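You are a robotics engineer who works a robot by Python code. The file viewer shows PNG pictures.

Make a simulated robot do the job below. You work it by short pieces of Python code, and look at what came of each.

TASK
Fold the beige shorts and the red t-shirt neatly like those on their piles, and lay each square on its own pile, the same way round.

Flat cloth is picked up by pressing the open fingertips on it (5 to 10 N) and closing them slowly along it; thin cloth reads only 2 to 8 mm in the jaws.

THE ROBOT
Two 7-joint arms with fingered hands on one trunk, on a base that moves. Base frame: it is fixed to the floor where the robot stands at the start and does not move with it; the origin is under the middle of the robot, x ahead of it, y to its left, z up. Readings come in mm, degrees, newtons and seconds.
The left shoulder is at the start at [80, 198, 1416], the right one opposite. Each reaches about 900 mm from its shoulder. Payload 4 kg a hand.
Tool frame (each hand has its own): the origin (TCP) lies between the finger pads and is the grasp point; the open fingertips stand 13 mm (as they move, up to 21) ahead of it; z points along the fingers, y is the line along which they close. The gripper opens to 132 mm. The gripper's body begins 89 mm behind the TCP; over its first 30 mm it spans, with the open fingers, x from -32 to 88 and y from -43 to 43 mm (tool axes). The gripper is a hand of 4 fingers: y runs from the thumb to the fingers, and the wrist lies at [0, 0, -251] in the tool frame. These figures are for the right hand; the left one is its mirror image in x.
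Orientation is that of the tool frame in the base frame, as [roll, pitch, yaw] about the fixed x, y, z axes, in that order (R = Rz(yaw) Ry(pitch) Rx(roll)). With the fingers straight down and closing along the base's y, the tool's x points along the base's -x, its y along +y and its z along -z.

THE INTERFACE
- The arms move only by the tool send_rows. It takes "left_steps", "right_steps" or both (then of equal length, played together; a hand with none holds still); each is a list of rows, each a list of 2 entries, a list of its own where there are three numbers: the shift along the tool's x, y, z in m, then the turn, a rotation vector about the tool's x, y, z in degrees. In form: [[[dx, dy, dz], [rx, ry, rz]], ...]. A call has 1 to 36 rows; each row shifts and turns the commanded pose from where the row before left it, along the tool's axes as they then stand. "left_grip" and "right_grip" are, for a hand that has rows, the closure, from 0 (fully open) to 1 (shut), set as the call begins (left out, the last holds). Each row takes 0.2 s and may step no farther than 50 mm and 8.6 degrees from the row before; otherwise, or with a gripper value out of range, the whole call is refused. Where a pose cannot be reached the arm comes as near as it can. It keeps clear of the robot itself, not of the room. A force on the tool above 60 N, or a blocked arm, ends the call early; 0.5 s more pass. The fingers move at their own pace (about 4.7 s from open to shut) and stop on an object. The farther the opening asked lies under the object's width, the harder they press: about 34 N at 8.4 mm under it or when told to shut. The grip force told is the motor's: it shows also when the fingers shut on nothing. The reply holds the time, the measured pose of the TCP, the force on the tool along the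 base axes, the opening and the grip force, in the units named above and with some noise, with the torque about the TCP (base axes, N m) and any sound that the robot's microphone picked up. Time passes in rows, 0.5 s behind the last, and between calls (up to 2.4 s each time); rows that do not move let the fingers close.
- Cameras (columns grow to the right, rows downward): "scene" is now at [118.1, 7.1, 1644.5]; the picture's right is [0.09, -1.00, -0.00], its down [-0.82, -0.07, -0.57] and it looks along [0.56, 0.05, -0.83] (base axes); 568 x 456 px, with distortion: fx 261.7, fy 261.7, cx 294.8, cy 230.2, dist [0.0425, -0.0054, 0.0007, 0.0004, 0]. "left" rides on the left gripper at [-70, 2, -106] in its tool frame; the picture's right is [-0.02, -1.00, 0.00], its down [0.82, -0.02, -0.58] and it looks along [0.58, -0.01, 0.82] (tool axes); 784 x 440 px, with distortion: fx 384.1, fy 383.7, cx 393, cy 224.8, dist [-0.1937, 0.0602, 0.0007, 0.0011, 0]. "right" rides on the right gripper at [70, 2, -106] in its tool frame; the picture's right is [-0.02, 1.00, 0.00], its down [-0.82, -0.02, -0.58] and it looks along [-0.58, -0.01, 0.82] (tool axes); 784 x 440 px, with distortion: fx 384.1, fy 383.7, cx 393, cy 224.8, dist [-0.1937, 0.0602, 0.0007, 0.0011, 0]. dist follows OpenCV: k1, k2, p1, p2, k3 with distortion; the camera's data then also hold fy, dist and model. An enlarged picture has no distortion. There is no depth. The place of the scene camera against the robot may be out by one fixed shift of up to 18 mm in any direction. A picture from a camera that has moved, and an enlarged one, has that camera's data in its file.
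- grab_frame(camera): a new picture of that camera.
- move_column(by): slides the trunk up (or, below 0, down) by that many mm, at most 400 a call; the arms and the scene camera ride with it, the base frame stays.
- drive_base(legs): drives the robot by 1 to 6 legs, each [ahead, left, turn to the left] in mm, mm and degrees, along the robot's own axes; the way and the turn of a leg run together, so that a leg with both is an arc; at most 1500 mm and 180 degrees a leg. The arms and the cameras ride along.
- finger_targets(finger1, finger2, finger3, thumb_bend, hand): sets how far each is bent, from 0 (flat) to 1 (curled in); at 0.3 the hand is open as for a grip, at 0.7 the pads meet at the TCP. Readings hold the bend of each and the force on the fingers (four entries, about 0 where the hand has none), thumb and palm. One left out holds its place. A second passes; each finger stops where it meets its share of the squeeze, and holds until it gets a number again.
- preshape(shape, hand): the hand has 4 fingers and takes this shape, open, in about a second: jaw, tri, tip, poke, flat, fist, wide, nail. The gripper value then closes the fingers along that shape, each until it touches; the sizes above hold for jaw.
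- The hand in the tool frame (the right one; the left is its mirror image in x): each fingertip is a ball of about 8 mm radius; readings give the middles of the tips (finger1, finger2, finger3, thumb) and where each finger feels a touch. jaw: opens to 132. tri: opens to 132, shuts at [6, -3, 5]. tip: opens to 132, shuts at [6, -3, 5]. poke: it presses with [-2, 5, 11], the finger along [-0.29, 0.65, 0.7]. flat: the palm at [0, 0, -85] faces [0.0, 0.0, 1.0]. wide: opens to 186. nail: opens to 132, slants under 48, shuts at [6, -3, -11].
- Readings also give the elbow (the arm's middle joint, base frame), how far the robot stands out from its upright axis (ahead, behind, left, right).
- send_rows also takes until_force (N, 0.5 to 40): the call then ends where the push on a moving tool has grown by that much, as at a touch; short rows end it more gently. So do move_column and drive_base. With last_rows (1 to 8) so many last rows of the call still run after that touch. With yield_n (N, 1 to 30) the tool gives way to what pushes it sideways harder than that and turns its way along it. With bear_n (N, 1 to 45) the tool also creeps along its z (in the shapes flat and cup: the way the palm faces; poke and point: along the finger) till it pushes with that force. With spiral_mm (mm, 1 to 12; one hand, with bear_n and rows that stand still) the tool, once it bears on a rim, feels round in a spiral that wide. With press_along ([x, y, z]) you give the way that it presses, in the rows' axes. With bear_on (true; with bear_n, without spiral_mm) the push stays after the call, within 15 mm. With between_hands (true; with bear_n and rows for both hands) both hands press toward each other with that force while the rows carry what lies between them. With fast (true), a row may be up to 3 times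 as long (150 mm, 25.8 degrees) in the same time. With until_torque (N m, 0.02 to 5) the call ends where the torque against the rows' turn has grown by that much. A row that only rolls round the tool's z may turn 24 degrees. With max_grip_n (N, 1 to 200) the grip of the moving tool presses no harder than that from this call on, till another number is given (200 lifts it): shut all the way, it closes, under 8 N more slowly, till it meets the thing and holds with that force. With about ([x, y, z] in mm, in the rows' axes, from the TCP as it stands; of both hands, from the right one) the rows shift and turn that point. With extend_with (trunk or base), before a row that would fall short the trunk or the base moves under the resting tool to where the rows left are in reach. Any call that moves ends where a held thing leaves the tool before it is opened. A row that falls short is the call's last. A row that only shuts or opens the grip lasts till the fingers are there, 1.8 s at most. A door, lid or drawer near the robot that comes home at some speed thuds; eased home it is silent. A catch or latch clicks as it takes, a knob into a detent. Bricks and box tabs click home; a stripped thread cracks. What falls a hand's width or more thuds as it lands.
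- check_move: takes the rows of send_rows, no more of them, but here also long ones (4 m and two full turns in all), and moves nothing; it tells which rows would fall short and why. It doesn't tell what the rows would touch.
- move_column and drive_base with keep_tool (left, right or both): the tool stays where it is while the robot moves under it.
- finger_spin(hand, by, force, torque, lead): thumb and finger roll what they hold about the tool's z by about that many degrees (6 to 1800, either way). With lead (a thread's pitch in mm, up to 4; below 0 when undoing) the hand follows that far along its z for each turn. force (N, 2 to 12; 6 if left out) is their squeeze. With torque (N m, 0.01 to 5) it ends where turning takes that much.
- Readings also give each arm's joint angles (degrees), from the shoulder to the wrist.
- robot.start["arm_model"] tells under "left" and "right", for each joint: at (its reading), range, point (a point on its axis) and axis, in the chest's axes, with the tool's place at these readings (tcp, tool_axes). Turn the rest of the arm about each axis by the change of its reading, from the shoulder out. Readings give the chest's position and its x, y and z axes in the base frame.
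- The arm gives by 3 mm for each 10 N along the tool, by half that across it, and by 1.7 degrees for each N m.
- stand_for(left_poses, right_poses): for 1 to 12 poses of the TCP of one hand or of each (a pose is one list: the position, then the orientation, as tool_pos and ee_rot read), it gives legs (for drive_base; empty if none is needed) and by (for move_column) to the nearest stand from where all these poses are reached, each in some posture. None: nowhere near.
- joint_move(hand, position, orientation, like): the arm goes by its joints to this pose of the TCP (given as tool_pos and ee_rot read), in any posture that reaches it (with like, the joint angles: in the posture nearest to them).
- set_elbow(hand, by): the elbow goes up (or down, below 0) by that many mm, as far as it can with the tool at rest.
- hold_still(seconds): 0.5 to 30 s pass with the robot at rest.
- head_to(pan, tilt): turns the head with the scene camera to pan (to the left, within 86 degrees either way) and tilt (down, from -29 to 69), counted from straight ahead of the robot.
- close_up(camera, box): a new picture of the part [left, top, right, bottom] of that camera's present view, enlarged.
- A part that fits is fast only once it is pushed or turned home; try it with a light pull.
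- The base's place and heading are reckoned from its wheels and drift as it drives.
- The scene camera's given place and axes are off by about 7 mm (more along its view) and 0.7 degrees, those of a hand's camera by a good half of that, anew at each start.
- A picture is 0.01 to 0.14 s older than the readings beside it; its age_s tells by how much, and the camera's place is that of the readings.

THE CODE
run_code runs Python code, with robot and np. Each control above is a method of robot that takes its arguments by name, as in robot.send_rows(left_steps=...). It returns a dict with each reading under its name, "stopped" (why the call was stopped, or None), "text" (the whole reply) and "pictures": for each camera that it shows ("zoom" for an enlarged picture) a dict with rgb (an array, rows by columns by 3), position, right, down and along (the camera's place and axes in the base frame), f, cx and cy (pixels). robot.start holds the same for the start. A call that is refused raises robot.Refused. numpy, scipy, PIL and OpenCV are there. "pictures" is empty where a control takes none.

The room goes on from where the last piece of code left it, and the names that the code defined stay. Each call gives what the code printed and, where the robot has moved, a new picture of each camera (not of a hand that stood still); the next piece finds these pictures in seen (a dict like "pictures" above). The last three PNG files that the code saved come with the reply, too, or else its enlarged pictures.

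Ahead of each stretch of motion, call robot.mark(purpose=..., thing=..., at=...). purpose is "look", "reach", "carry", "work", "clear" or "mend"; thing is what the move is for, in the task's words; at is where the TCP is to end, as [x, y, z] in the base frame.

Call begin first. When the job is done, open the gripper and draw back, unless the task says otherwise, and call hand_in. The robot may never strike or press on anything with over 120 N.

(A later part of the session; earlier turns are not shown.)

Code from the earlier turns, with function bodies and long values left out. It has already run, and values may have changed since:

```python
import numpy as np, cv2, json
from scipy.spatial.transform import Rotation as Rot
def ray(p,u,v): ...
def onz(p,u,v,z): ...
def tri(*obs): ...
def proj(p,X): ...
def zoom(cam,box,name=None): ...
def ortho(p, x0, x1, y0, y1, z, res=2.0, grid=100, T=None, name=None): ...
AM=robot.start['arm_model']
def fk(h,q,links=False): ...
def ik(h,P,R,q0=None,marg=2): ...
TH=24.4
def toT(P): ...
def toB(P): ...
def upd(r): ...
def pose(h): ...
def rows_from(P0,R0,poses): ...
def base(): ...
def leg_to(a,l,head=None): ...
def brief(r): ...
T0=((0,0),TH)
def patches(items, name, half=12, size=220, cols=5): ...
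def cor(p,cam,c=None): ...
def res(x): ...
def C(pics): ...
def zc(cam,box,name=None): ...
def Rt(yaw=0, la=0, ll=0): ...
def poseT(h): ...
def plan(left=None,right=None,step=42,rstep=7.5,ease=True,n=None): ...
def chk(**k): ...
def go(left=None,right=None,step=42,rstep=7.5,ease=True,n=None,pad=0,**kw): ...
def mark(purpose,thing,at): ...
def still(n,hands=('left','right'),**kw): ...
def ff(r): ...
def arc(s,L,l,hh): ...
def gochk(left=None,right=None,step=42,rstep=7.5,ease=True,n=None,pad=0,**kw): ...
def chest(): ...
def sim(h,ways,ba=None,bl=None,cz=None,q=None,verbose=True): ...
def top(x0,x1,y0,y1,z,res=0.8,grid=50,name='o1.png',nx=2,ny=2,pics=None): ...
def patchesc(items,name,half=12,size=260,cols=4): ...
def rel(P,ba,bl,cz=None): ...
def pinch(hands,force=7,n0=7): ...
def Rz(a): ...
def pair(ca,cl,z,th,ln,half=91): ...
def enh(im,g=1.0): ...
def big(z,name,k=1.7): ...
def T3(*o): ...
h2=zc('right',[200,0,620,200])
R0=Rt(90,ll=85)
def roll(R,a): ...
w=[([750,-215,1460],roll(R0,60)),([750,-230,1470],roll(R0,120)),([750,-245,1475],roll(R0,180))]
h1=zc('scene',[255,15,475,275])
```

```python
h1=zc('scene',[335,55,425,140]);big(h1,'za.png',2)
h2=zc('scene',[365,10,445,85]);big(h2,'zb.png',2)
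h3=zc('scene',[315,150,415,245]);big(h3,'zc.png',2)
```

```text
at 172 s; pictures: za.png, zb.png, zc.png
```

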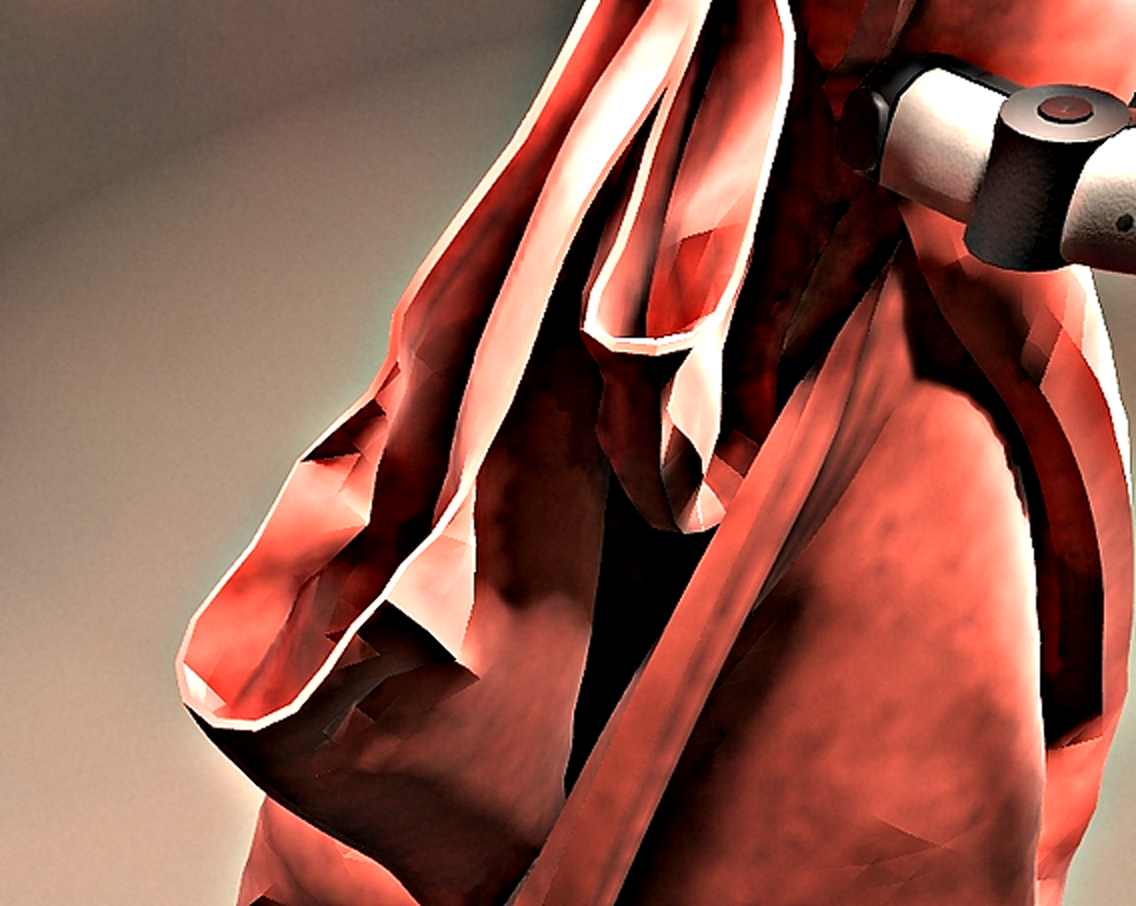

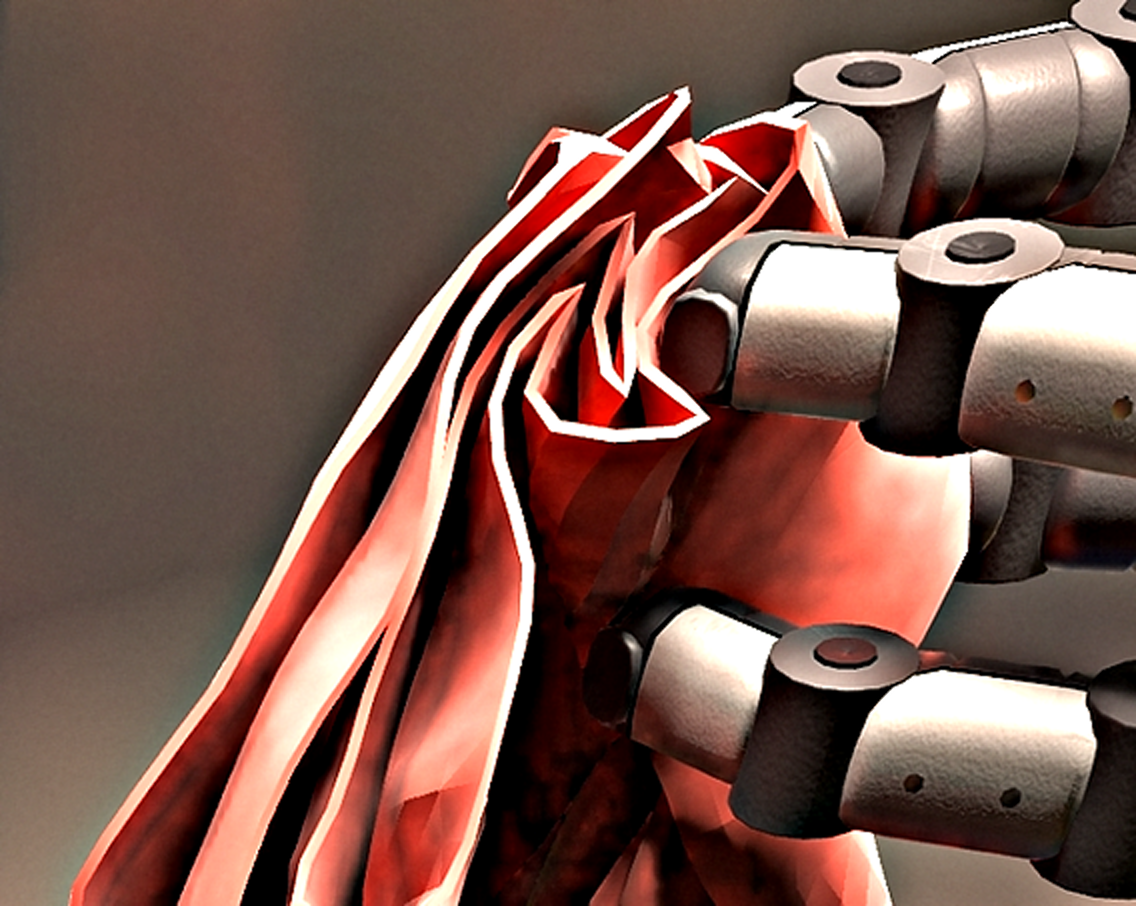

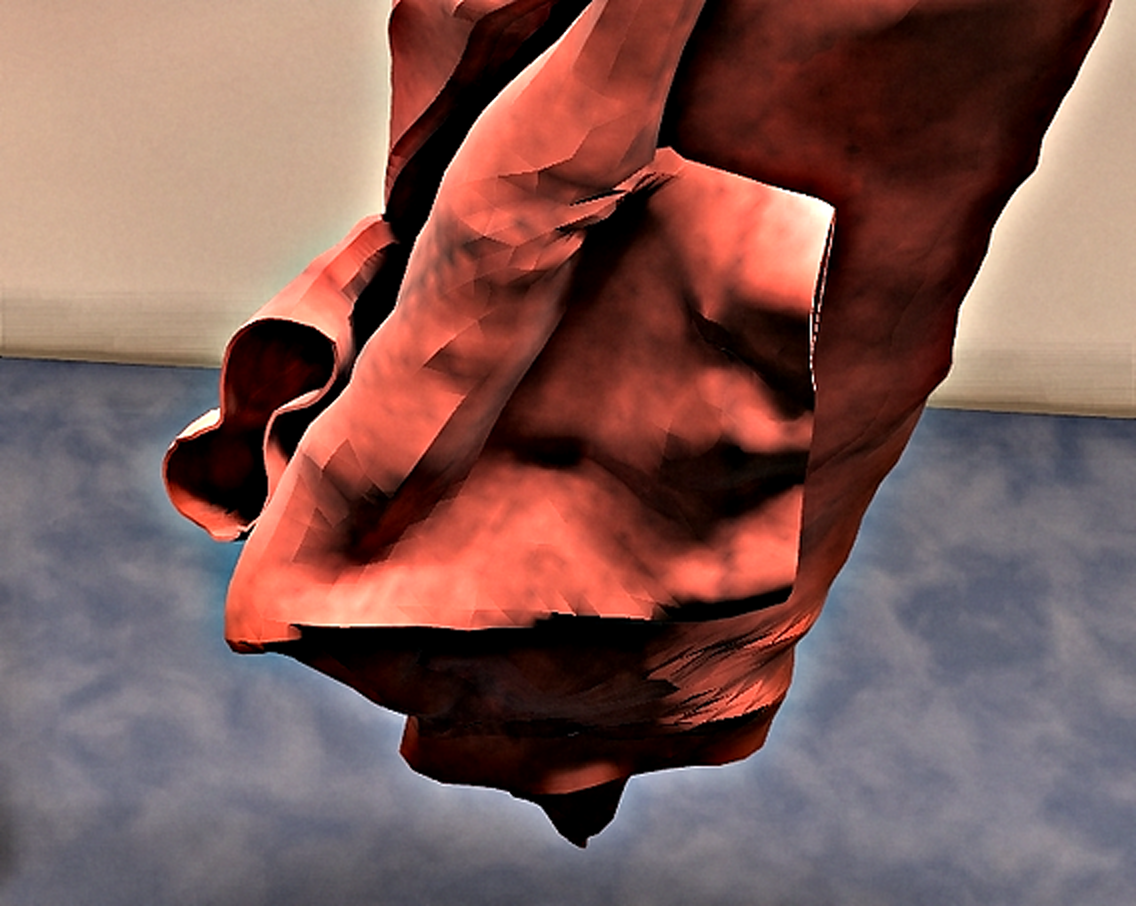

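```python
zA=h1
o,d=ray(zA,100,355)
for a_ in (660,700,740,780):
    oT,dT=toT(o),toT(d);print((oT+dT*(a_-oT[0])/dT[0]).round())
def Rdir(az,el,ro=0):
    # fingers point along azimuth az (deg from +a to +l), el below level; ro=0: tool x up, closing level
    z=np.array([np.cos(np.radians(el))*np.cos(np.radians(az)),np.cos(np.radians(el))*np.sin(np.radians(az)),-np.sin(np.radians(el))])
    y=np.array([np.sin(np.radians(az)),-np.cos(np.radians(az)),0.]);x=np.cross(y,z)
    return Rz(TH)@np.stack([x,y,z],1)@Rz(ro)
print(np.round(Rdir(-90,20)-Rt(90,ll=-70),3).max())
w=[([660,30,1130],Rdir(-120,62)),([660,-10,1300],Rdir(-72,25))]
sim('left',w);p=chk(left=w)
```

```text
[ 660. -151. 1421.]
[ 700. -155. 1395.]
[ 740. -159. 1368.]
[ 780. -164. 1342.]
0.0
left [ 660   30 1130] err 35.3 q [  5.   4.  93.   4. 135. 162. -99.] j3,j4,wrist [ 288.   91. 1246.] [ 449.  106. 1304.] [ 754.  134. 1329.]
left [ 660  -10 1300] err 63.6 q [ 11. -19.  91.  75. 162. 162. -24.] j3,j4,wrist [ 221.   79. 1255.] [ 388.  112. 1236.] [ 584.  151. 1469.]
16 rows: left hand would fall short: row 5, 6, 7, 8, 9, 10, 11, 12, 13, 14, 15, 16 (row 5: joint 3, 6 at its end (1 is at the shoulder); short by 11.0 mm and 4.0 degrees; another posture of the arm reaches the last pose; with extend_with the robot looks for a place from which the rows are in reach)
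at 172 s; pictures: scene
```

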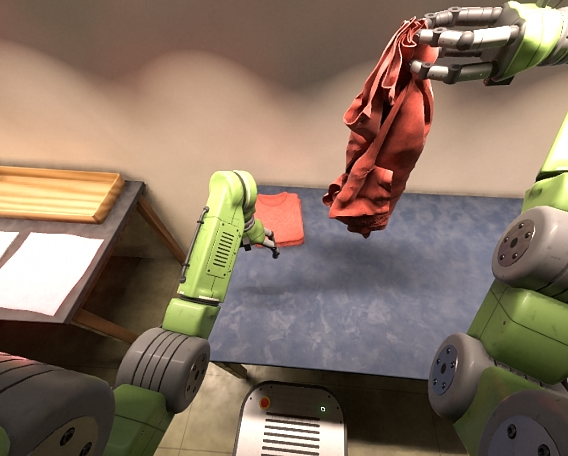

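```python
PR,RR=poseT('right')
wr=[([765,-285,1440],RR),([780,-325,1400],RR)]
for w in ([([660,-10,1150],Rdir(-110,55)),([690,-90,1310],Rdir(-66,10))],[([690,-10,1120],Rdir(-90,50)),([690,-90,1310],Rdir(-66,10))],[([700,-20,1100],Rdir(-75,45)),([690,-90,1310],Rdir(-66,10))]):
    sim('left',w+[([755,-250,1305],Rdir(-66,10))]);p=chk(left=w,right=wr)
```

```text
left [ 660  -10 1150] err 27.2 q [  4. -13.  93.  32. 147. 162. -79.] j3,j4,wrist [ 238.   86. 1250.] [ 409.  101. 1257.] [ 704.  127. 1338.]
left [ 690  -90 1310] err 80.5 q [ -2.  39.  -9. 145. 162. 161.  10.] j3,j4,wrist [ 380.   87. 1283.] [ 493.   85. 1154.] [ 560.   84. 1454.]
left [ 755 -250 1305] err 74.9 q [-29.  39. -12. 132. 162. 115.  40.] j3,j4,wrist [ 368.   39. 1283.] [ 462.  -12. 1149.] [ 591.  -82. 1420.]
18 rows: left hand would fall short: row 6, 7, 8, 9, 10, 11, 16, 17, 18 (row 6: joint 3, 6 at its end (1 is at the shoulder); short by 18.0 mm and 7.0 degrees; another posture of the arm reaches the last pose; with extend_with the robot looks for a place from which the rows are in reach)
right hand would fall short: row 16 (row 16: joint 4, 5 at its end (1 is at the shoulder); short by 8.0 mm and 1.0 degrees; another posture of the arm reaches the last pose; with extend_with the robot looks for a place from which the rows are in reach)
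left [ 690  -10 1120] err 0.0 q [  8.  -9.  68.  61. 153. 162. -58.] j3,j4,wrist [ 250.   86. 1248.] [ 410.  110. 1192.] [ 690.  151. 1313.]
left [ 690  -90 1310] err 80.5 q [ -2.  39.  -9. 145. 162. 161.  10.] j3,j4,wrist [ 380.   87. 1283.] [ 493.   85. 1154.] [ 560.   84. 1454.]
left [ 755 -250 1305] err 74.9 q [-29.  39. -12. 132. 162. 115.  40.] j3,j4,wrist [ 368.   39. 1283.] [ 462.  -12. 1149.] [ 591.  -82. 1420.]
18 rows: left hand would fall short: row 13, 14, 15, 16, 17, 18 (row 13: joint 5, 6 at its end (1 is at the shoulder); short by 9.0 mm and 3.0 degrees; another posture of the arm reaches the last pose; with extend_with the robot looks for a place from which the rows are in reach)
right hand would fall short: row 17 (row 17: joint 4, 5 at its end (1 is at the shoulder); short by 12.0 mm and 1.0 degrees; another posture of the arm reaches the last pose; with extend_with the robot looks for a place from which the rows are in reach)
left [ 700  -20 1100] err 5.1 q [  8.  24. -12. 121. 162. 157. -32.] j3,j4,wrist [ 342.  100. 1260.] [ 411.  111. 1103.] [ 657.  149. 1283.]
left [ 690  -90 1310] err 80.5 q [ -2.  39.  -9. 145. 162. 161.  10.] j3,j4,wrist [ 380.   87. 1283.] [ 493.   85. 1154.] [ 560.   84. 1454.]
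left [ 755 -250 1305] err 74.9 q [-29.  39. -12. 132. 162. 115.  40.] j3,j4,wrist [ 368.   39. 1283.] [ 462.  -12. 1149.] [ 591.  -82. 1420.]
20 rows: left hand would fall short: row 14, 15, 16, 17, 18, 19, 20 (row 14: joint 5 at its end (1 is at the shoulder); short by 10.0 mm and 4.0 degrees; another posture of the arm reaches the last pose; with extend_with the robot looks for a place from which the rows are in reach)
right hand would fall short: row 19 (row 19: joint 4, 5 at its end (1 is at the shoulder); short by 13.0 mm and 1.0 degrees; another posture of the arm reaches the last pose; with extend_with the robot looks for a place from which the rows are in reach)
at 172 s; pictures: scene
```

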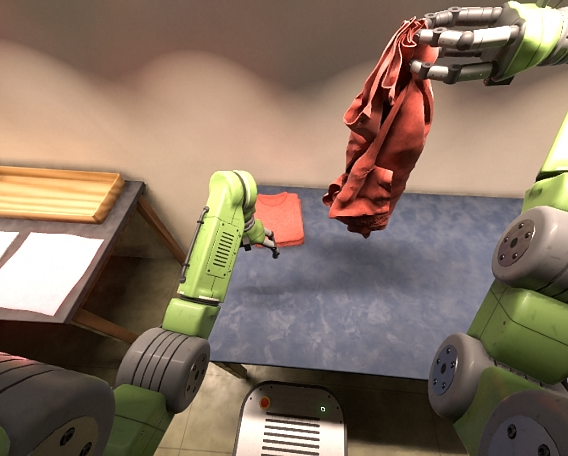

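```python
def rel_pose(P,R,ba=None,bl=None,cz=None,hd=None):
    cp,cR=chest();cT=toT(cp)
    cT=np.array([cT[0] if ba is None else ba,cT[1] if bl is None else bl,cT[2] if cz is None else cz]);cp=toB(cT)
    if hd is not None: cR=Rz(TH+hd)
    return cR.T@(toB(P)-cp),cR.T@R
def allik(h,P,R,**k):
    p,r=rel_pose(P,R,**k);rg=np.array(AM[h]['range']);out=[]
    sg=1 if h=='left' else -1
    j1=np.degrees(np.arctan2(sg*(p[1]-251*r[1,2])-198,p[0]-251*r[0,2]-78))
    for j5 in(-100,20,130):
        for j6 in(-110,110):
            for j7 in(-110,0,110):
                q,e=ik(h,p,r,[j1,-10,55,70,j5,j6,j7])
                if e<2 and not any(np.abs(q[4:]-o[4:]).max()<25 for o in out): out.append(q)
    return [(q.round(),round(float(np.minimum(q-rg[:,0],rg[:,1]-q).min()))) for q in out]
for ro in(0,180):
    for P in([690,-90,1310],[745,-235,1305]):
        print(ro,P,allik('left',P,Rdir(-66,10,ro)))
print(allik('right',[780,-325,1400],RR))
```

```text
0 [690, -90, 1310] [(array([   8.,  -25.,   70.,   89., -141.,  104.,   13.]), 23), (array([   8.,  -24.,   68.,   90.,  105., -104., -101.]), 27)]
0 [745, -235, 1305] [(array([ -15.,  -25.,   93.,   51., -141.,   74.,   19.]), 2), (array([ -15.,   -8.,   59.,   80.,   79.,  -83., -104.]), 36)]
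180 [690, -90, 1310] [(array([   8.,  -28.,   75.,   86., -140.,  103., -168.]), 4), (array([   8.,  -34.,   83.,   79.,  104., -102.,   72.]), 12)]
180 [745, -235, 1305] [(array([ -15.,  -16.,   75.,   68., -146.,   79., -155.]), 17), (array([-15., -15.,  73.,  70.,  79., -80.,  71.]), 22)]
[(array([  29.,   40.,   53.,   21., -155.,  162.,  133.]), 2)]
at 172 s; pictures: none, as the robot has not moved
```

```python
for P in([665,-35,1395],[730,-180,1380]):
    for az in(-66,-80):
        print(P,az,allik('left',P,Rdir(az,10,0)))
```

```text
[665, -35, 1395] -66 [(array([  19.,   -9.,   66.,   96., -139.,  119.,   22.]), 25), (array([  19.,  -20.,   81.,   85.,  120., -118.,  -85.]), 14)]
[665, -35, 1395] -80 [(array([  18.,    9.,   50.,   93., -134.,  129.,   14.]), 30), (array([  18.,   -8.,   78.,   71.,  138., -130.,  -83.]), 17)]
[730, -180, 1380] -66 [(array([  -8.,  -21.,   93.,   61., -146.,   90.,   23.]), 2), (array([ -8.,  -8.,  71.,  79.,  88., -96., -93.]), 24)]
[730, -180, 1380] -80 [(array([  -4.,    4.,   66.,   68., -141.,  107.,   15.]), 23), (array([  -4.,    3.,   68.,   66.,  107., -107.,  -97.]), 27)]
at 172 s; pictures: none, as the robot has not moved
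```

```python
def eul(R): return [float(v) for v in Rot.from_matrix(R).as_euler('xyz',degrees=True)]
def jm(h,P,R,like):
    r=robot.joint_move(hand=h,position=[float(v) for v in toB(P)],orientation=eul(R),like=[float(v) for v in like]);brief(r);return r
mark('reach','red t-shirt',[675,-20,1390])
r=jm('left',[675,-20,1390],Rdir(-72,10,0),[19,-16,80,80,126,-122,-85])
S13=C({c:robot.grab_frame(camera=c)['pictures'][c] for c in('scene','left')})
```

```text
t=178.7 stopped=None
left: T=[ 675.4  -19.9 1389.7] rot=[179.7, -80.1, -47.2] F=[-0.8, -0.1, 2.5] w=109.7 gf=0.0 q=[20.8, 7.4, 45.1, 101.0, 132.3, -124.8, -73.3]
right: T=[ 749.8 -244.9 1474.8] rot=[-177.8, -84.9, 111.8] F=[0.8, 2.7, -0.1] w=0.0 gf=34.9 q=[22.7, 30.7, 85.4, 3.5, 154.3, -145.0, 87.7]
base T=[ 199.8 -107.2] hd=25.2 chest z=1417.5
at 179 s; pictures: scene, left
```

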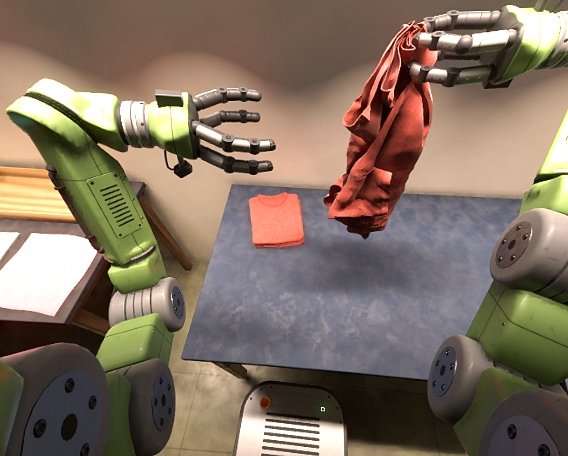

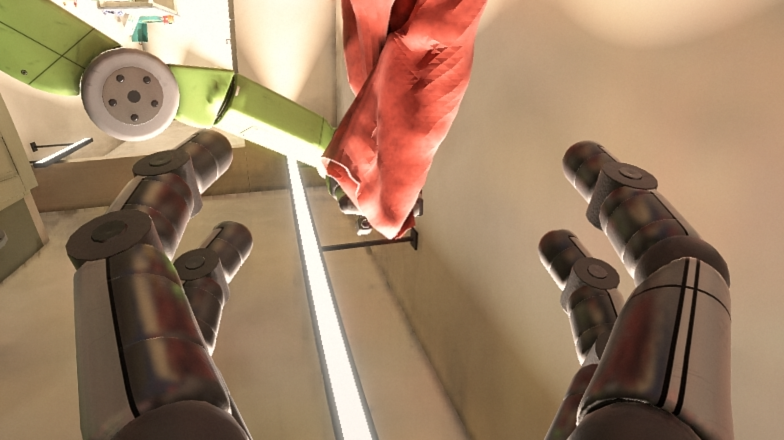

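```python
hl=zc('left',[270,70,470,250]);big(hl,'za.png',1.6)
hs=zc('scene',[330,70,410,150]);big(hs,'zb.png',2)
zRP=zc('scene',[235,180,320,258])
_=ortho([zRP],780,1140,-150,230,835,res=0.45,grid=20,T=T0,name='o1.png')
```

```text
at 179 s; pictures: za.png, zb.png, o1.png
```

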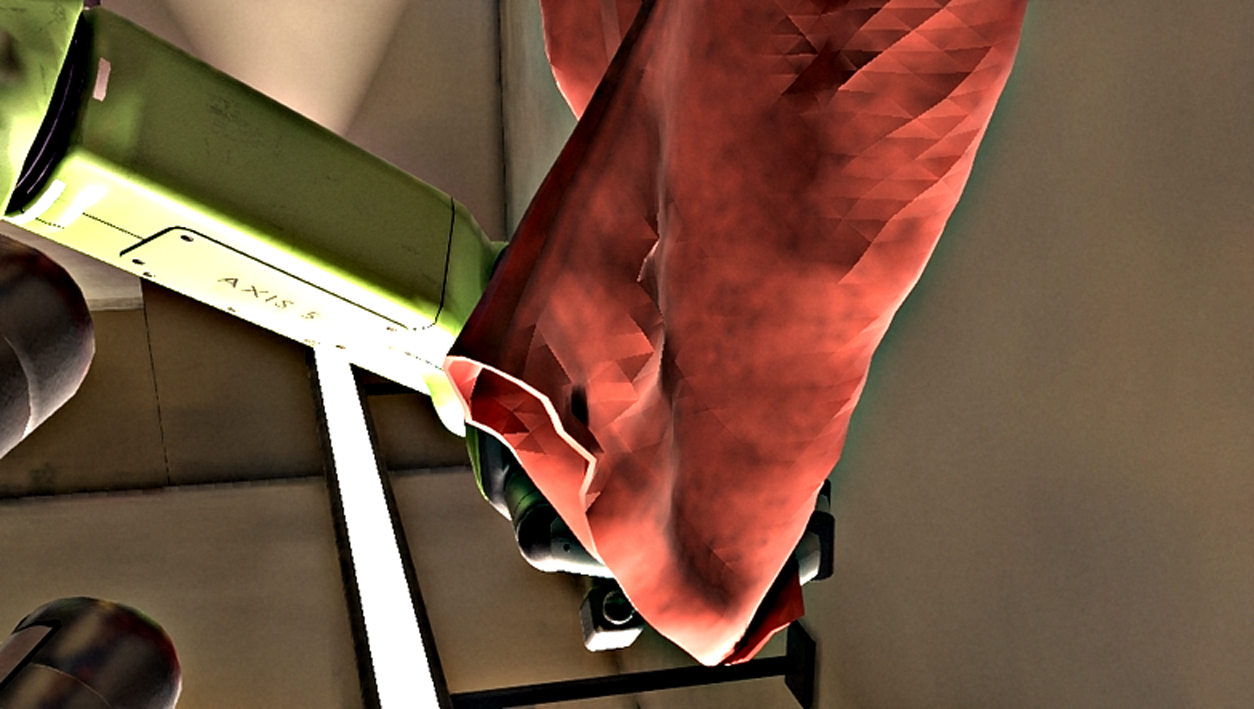

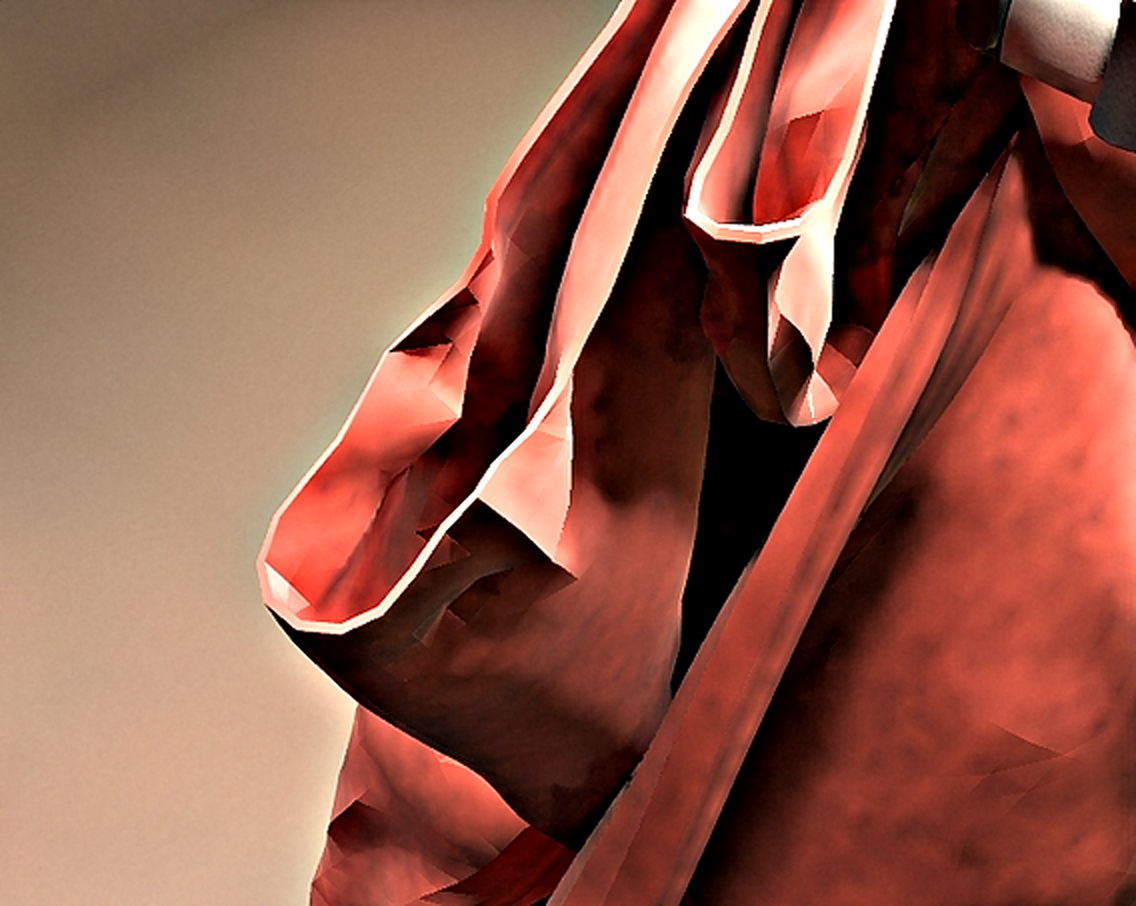

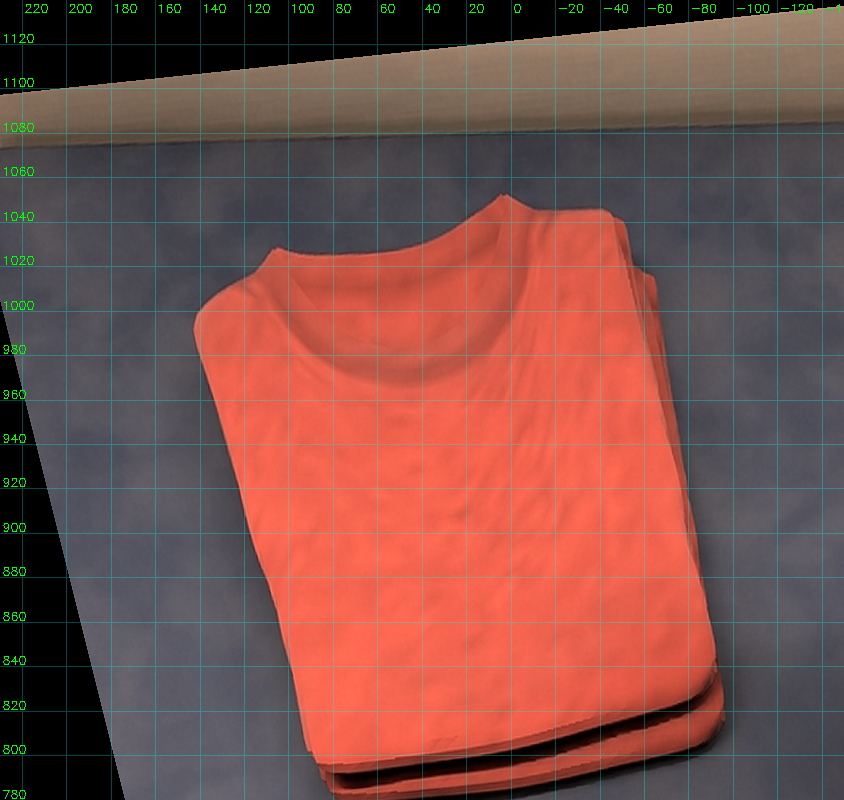

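```python
print('tip',T3((hs,320/2,630/2),(hl,455/1.6,356/1.6)))
print('far layer',T3((hs,390/2,350/2),(hl,597/1.6,462/1.6)))
print('far layer2',T3((hs,272/2,520/2),(hl,548/1.6,398/1.6)))
print('near layer',T3((hs,480/2,497/2),(hl,470/1.6,425/1.6)))
# side line: point on left silhouette paired along the scene silhouette
for uv in ((480,777),(580,845)):
    best=min((T3((hs,uv[0]/2,uv[1]/2),(hl,(450+t*195)/1.6,(356-t*356)/1.6)) for t in np.linspace(0,1,41)),key=lambda x:x[1][0]);print(best)
```

```text
tip (array([ 673.7, -157.1, 1408. ]), [1.8, 1.8])
far layer (array([ 700. , -162.5, 1431.4]), [1.5, 1.5])
far layer2 (array([ 688.2, -150. , 1414.3]), [1.4, 1.4])
near layer (array([ 678. , -174.1, 1425.8]), [1.2, 1.2])
(array([ 706.1, -187.5, 1365.7]), [0.1, 0.1])
(array([ 719. , -206.7, 1348.7]), [2.8, 2.8])
at 179 s; pictures: none, as the robot has not moved
```

```python
G=np.array([702,-179.5,1417.]);RG=Rdir(-46,38,0);zg=toT(RG[:,2])
print(allik('left',G,RG),allik('left',G-70*zg,RG))
w=[([650,-85,1445],Rdir(-56,28,0)),(G-65*zg,RG),(G,RG)]
mark('reach','red t-shirt',G)
r=gochk(left=w,step=22,rstep=6,left_grip=0.58)
```

```text
[(array([ -24.,    2.,   93.,   63.,   71., -138.,  -46.]), 2), (array([-24.,  18.,  68.,  84., 127., 162.,  13.]), 2)] []
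t=182.2 stopped=None
left: T=[ 700.8 -179.6 1416.8] rot=[-179.6, -52.1, -22.0] F=[-2.3, -0.7, 3.1] w=55.6 gf=0.1 q=[-24.4, 10.8, 79.5, 74.9, 81.6, -151.0, -33.7]
right: T=[ 749.7 -245.9 1474.8] rot=[-177.8, -85.0, 111.8] F=[0.4, 2.7, 0.2] w=0.0 gf=33.9 q=[22.7, 31.2, 85.2, 3.4, 154.3, -145.0, 87.9]
base T=[ 199.8 -107.2] hd=25.2 chest z=1414.5
left joints allow a turn about the tool's z of: [150.0, -220.0]
at 182 s; pictures: scene, left
```

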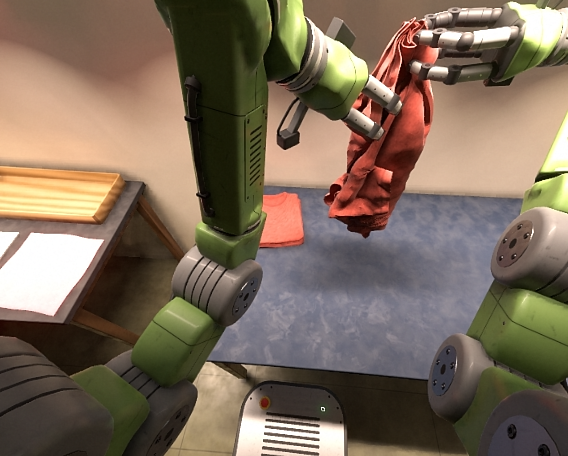

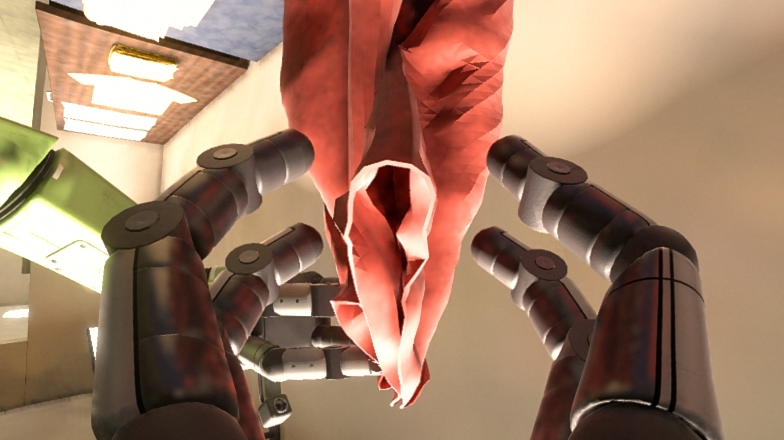

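```python
r=still(2,('left',),left_grip=1,max_grip_n=200)
r=still(1,('left',))
_=zc('left',[290,90,490,280],'za.png')
print(r['left_grip_width'],r['left_gripper_force'])
```

```text
t=186.1 stopped=None
left: T=[ 701.  -180.3 1417.2] rot=[-179.6, -52.0, -21.9] F=[-2.2, -1.8, 2.7] w=0.0 gf=33.9 q=[-24.4, 10.9, 79.5, 74.8, 81.5, -151.1, -33.7]
right: T=[ 749.6 -246.5 1474.7] rot=[-177.8, -85.0, 111.8] F=[-2.1, 2.4, -0.1] w=0.0 gf=34.5 q=[22.7, 31.2, 85.2, 3.4, 154.3, -145.0, 87.9]
base T=[ 199.7 -107.3] hd=25.2 chest z=1414.5
left joints allow a turn about the tool's z of: [150.0, -220.0]
t=186.6 stopped=None
left: T=[ 701.5 -179.7 1416.7] rot=[-179.6, -52.0, -21.9] F=[-2.7, -1.2, 3.1] w=0.0 gf=34.1 q=[-24.4, 10.9, 79.5, 74.8, 81.6, -151.0, -33.7]
right: T=[ 749.9 -246.1 1474.6] rot=[-177.6, -85.0, 111.7] F=[-1.3, 2.1, 0.1] w=0.0 gf=33.5 q=[22.7, 31.2, 85.2, 3.4, 154.3, -145.0, 87.9]
base T=[ 199.7 -107.3] hd=25.2 chest z=1414.4
left joints allow a turn about the tool's z of: [150.0, -220.0]
0.0 34.1
at 187 s; pictures: scene, left, za.png
```

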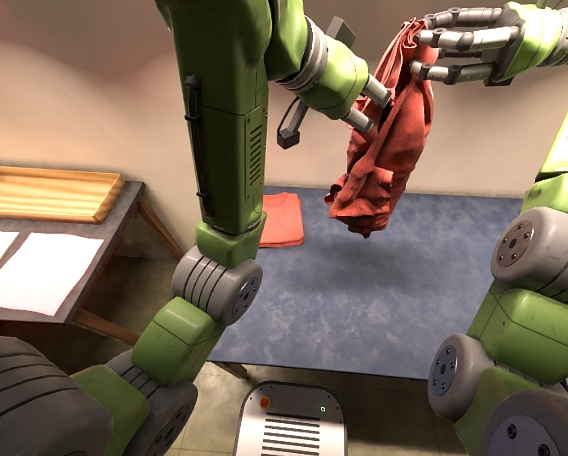

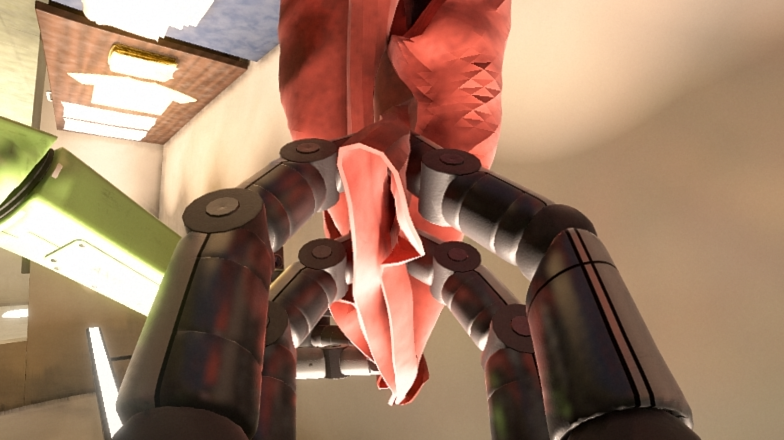

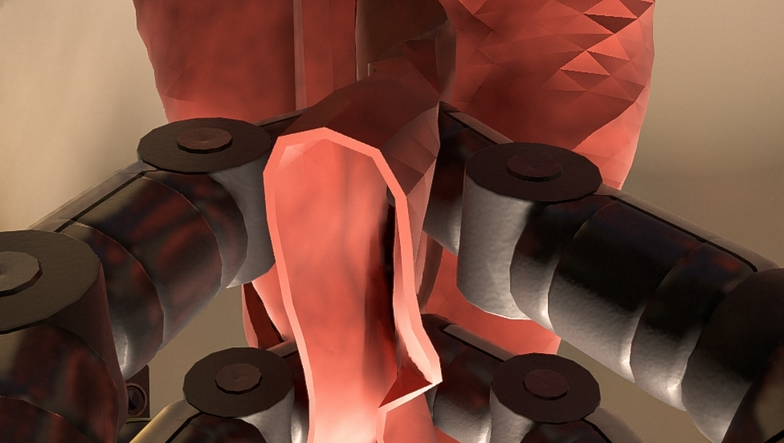

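```python
mark('clear','red t-shirt',[640,-420,1220])
r=still(2,('right',),right_grip=0.45)
w=[([745,-310,1480],RR),([700,-390,1390],Rdir(72,18,-75)),([640,-420,1220],Rdir(55,35,-179))]
sim('right',w)
r=gochk(right=w,step=36,rstep=8.3)
hs=zc('scene',[290,70,450,290]);big(hs,'za.png',2)
```

```text
t=188.4 stopped=None
left: T=[ 701.3 -179.8 1416.8] rot=[-179.6, -52.0, -22.0] F=[-1.8, -1.5, 3.7] w=0.0 gf=34.3 q=[-24.4, 10.9, 79.5, 74.7, 81.6, -151.1, -33.7]
right: T=[ 749.8 -245.9 1474.8] rot=[-176.3, -85.0, 110.3] F=[-1.3, 2.1, 0.9] w=73.1 gf=0.0 q=[22.7, 31.2, 85.3, 3.4, 154.3, -144.9, 88.0]
base T=[ 199.8 -107.2] hd=25.2 chest z=1414.5
right joints allow a turn about the tool's z of: [80.0, -270.0]
right [ 745 -310 1480] err 12.3 q [  29.   35.   80.    4.  162. -152.   94.] j3,j4,wrist [ 364. -353. 1278.] [ 484. -419. 1382.] [ 732. -555. 1501.]
right [ 700 -390 1390] err 7.6 q [  43.   11.   93.   20.  160. -162.   26.] j3,j4,wrist [ 303. -327. 1249.] [ 417. -431. 1324.] [ 621. -614. 1463.]
right [ 640 -420 1220] err 3.9 q [  50.  -27.   93.   56.  137. -162.  -85.] j3,j4,wrist [ 230. -249. 1265.] [ 339. -376. 1230.] [ 520. -587. 1362.]
NOT RUN: right hand would fall short: row 2, 3, 4, 6, 13, 14, 15, 16, 17, 18, 19, 20, 21, 22, 24 (row 2: joint 4, 5 at its end (1 is at the shoulder); short by 14.0 mm and 0.0 degrees; another posture of the arm reaches the last pose; with extend_with the robot looks for a place from which the rows are in reach)
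at 189 s; pictures: scene, right, za.png
```

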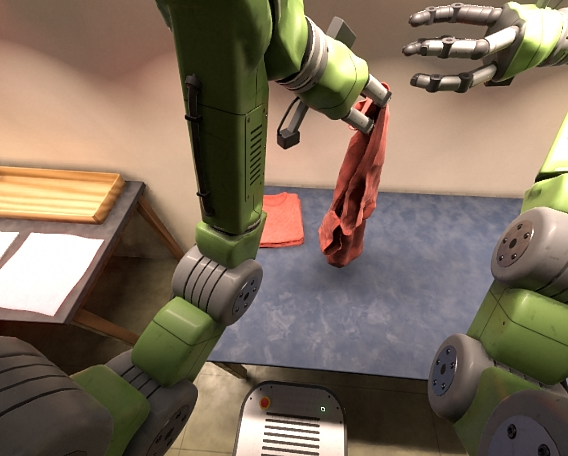

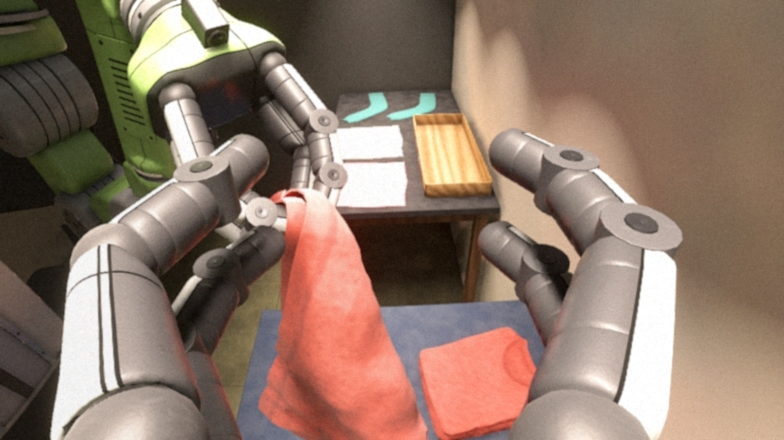

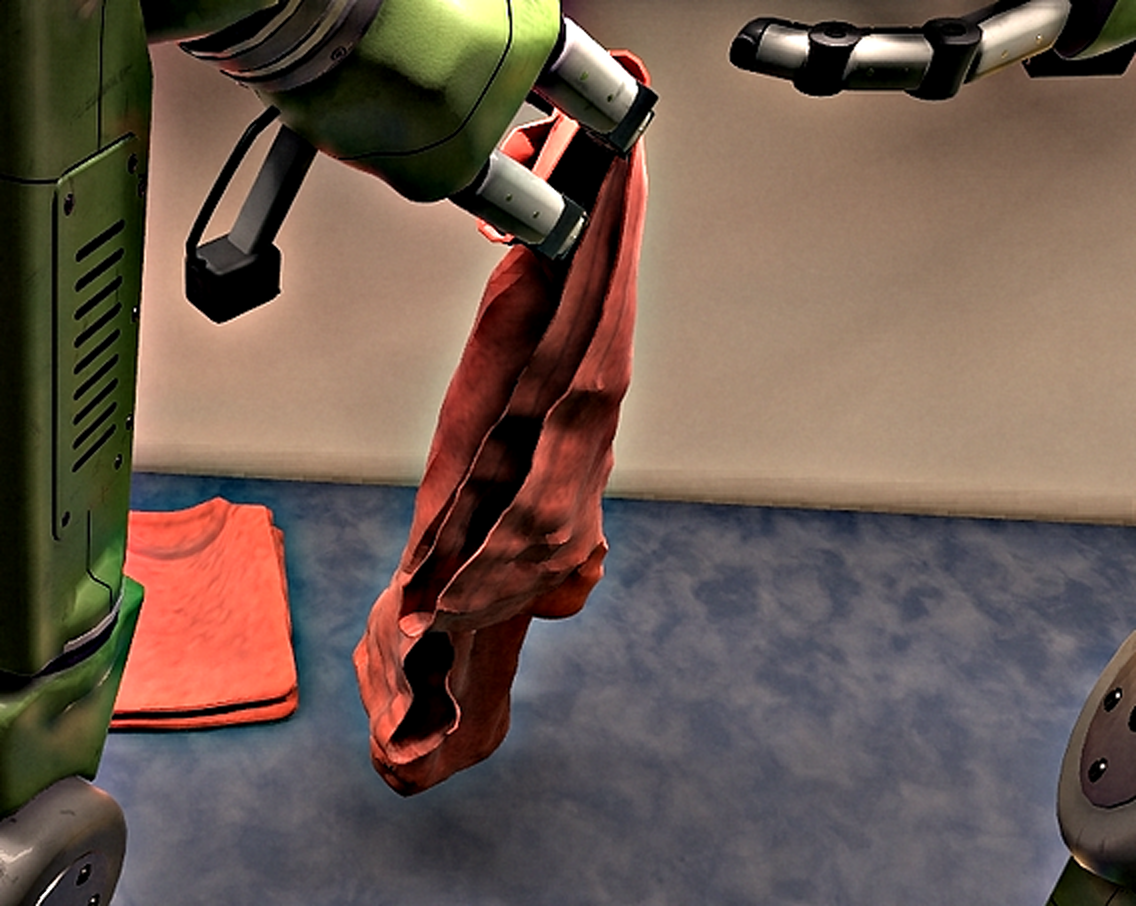

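```python
hs=zc('scene',[315,185,385,255]);big(hs,'za.png',1.8)
hr=zc('right',[220,290,440,440]);big(hr,'zb.png',1.4)
hl=zc('left',[250,0,560,200]);big(hl,'zc.png',1.4)
```

```text
at 193 s; pictures: za.png, zb.png, zc.png
```

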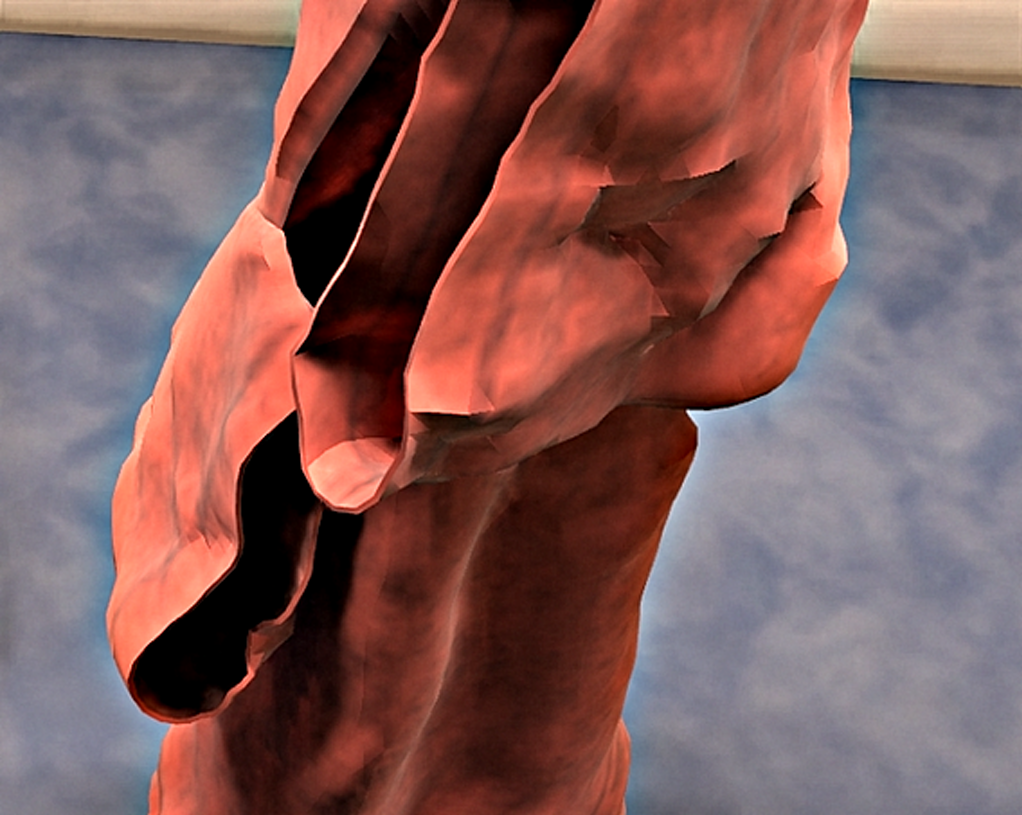

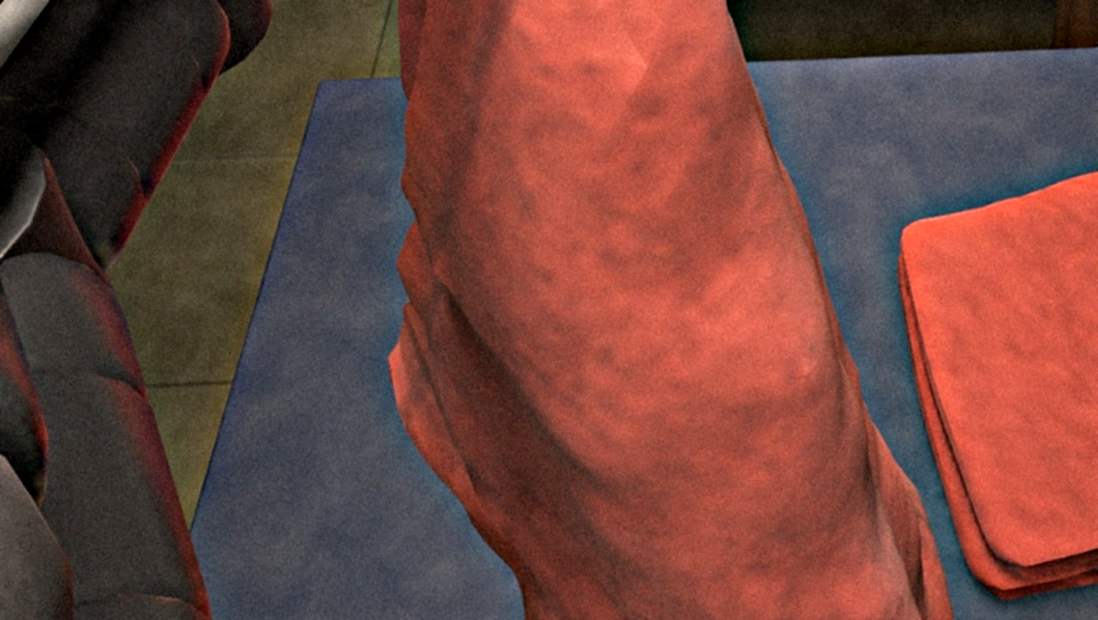

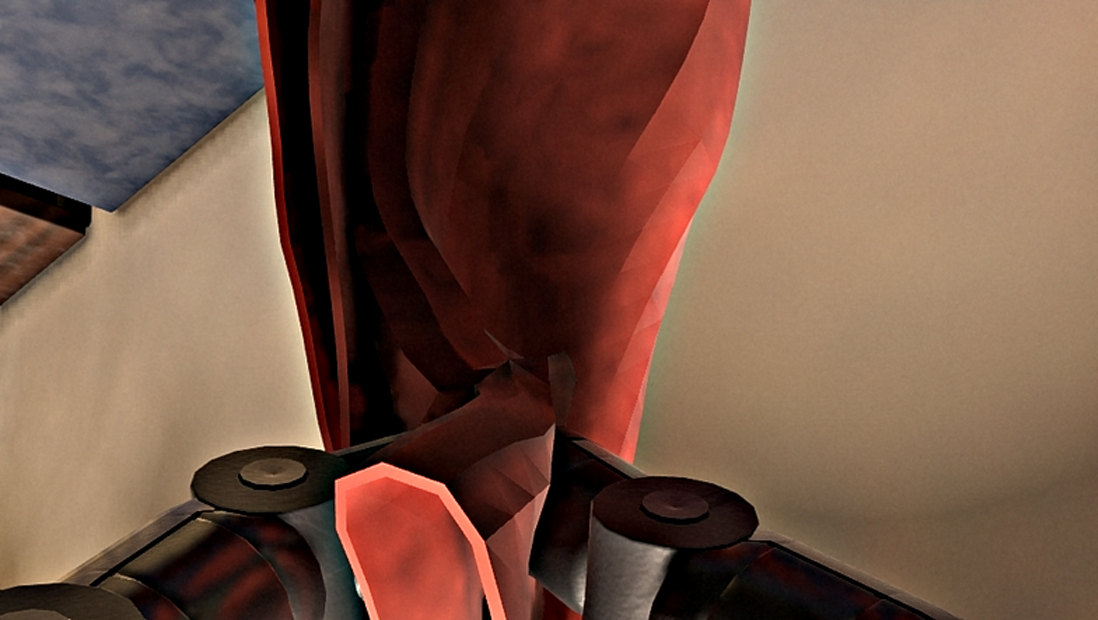

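```python
PL,RL=poseT('left')
for uv in((403,185),(398,268),(405,312),(390,360),(400,420)):
    X,e=T3((hs,345/1.8,510/1.8),(hr,uv[0]/1.4,uv[1]/1.4));print(uv,X,e,round(np.linalg.norm(X-PL)))
for uv in((390,360),(400,420),(470,510)):
    print('sleeve',T3((hs,180/1.8,720/1.8),(hr,uv[0]/1.4,uv[1]/1.4)))
o,d=ray(hs,345/1.8,510/1.8);oT,dT=toT(o),toT(d)
for a_ in (620,640,660,680,700):
    X=oT+dT*(a_-oT[0])/dT[0];print(X.round(),(proj(hr,toB(X))*1.4).round(),round(np.linalg.norm(X-PL)))
```

```text
(403, 185) [ 628.7 -150.9 1224.1] [18.1, 18.1] 208
(398, 268) [ 631.7 -158.7 1209.5] [9.4, 9.4] 220
(405, 312) [ 635.  -162.7 1200.5] [5.5, 5.5] 227
(390, 360) [ 634.5 -167.8 1195.2] [0.3, 0.3] 232
(400, 420) [ 639.2 -173.6 1183.7] [5.6, 5.6] 241
sleeve (array([ 617.9, -143.1, 1145.8]), [0.0, 0.0])
sleeve (array([ 622.6, -149. , 1131.4]), [6.1, 6.1])
sleeve (array([ 641.5, -155.8, 1094.5]), [11.6, 11.6])
[ 620. -165. 1216.] [[319. 311.]] 217
[ 640. -168. 1188.] [[416. 374.]] 237
[ 660. -172. 1159.] [[506. 432.]] 261
[ 680. -175. 1131.] [[588. 486.]] 287
[ 700. -178. 1102.] [[665. 535.]] 315
at 193 s; pictures: none, as the robot has not moved
```

```python
wl=[([730,-180,1417],Rdir(-36,38)),([780,-185,1417],Rdir(-15,36)),([820,-190,1417],Rdir(8,34))]
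wr=[([745,-290,1430],Rdir(80,5,-12)),([700,-370,1310],Rdir(58,12,-85)),([670,-350,1190],Rdir(36,20,-179))]
sim('left',wl);sim('right',wr)
p=chk(left=wl,right=wr,step=36,rstep=8.3)
```

```text
left [ 730 -180 1417] err 0.0 q [ -28.   17.   72.   76.   68. -148.  -32.] j3,j4,wrist [ 318.   67. 1254.] [ 467.  -11. 1287.] [ 570.  -64. 1572.]
left [ 780 -185 1417] err 0.0 q [ -36.   27.   59.   75.   35. -138.  -30.] j3,j4,wrist [ 337.   45. 1265.] [ 475.  -55. 1288.] [ 584. -132. 1565.]
left [ 820 -190 1417] err 0.0 q [ -43.   39.   47.   64.    6. -129.  -20.] j3,j4,wrist [ 354.   17. 1285.] [ 480.  -97. 1310.] [ 614. -219. 1558.]
right [ 745 -290 1430] err 0.0 q [  29.   16.   91.   12.  148. -140.   70.] j3,j4,wrist [ 320. -328. 1253.] [ 452. -400. 1336.] [ 701. -537. 1452.]
right [ 700 -370 1310] err 0.0 q [  44.  -15.   83.   56.  136. -134.   -3.] j3,j4,wrist [ 247. -276. 1252.] [ 370. -392. 1222.] [ 570. -578. 1362.]
right [ 670 -350 1190] err 0.0 q [  43.  -33.   53.  105.  104. -113. -105.] j3,j4,wrist [ 212. -245. 1273.] [ 280. -307. 1128.] [ 479. -489. 1276.]
23 rows: every row is in reach
at 193 s; pictures: scene
```

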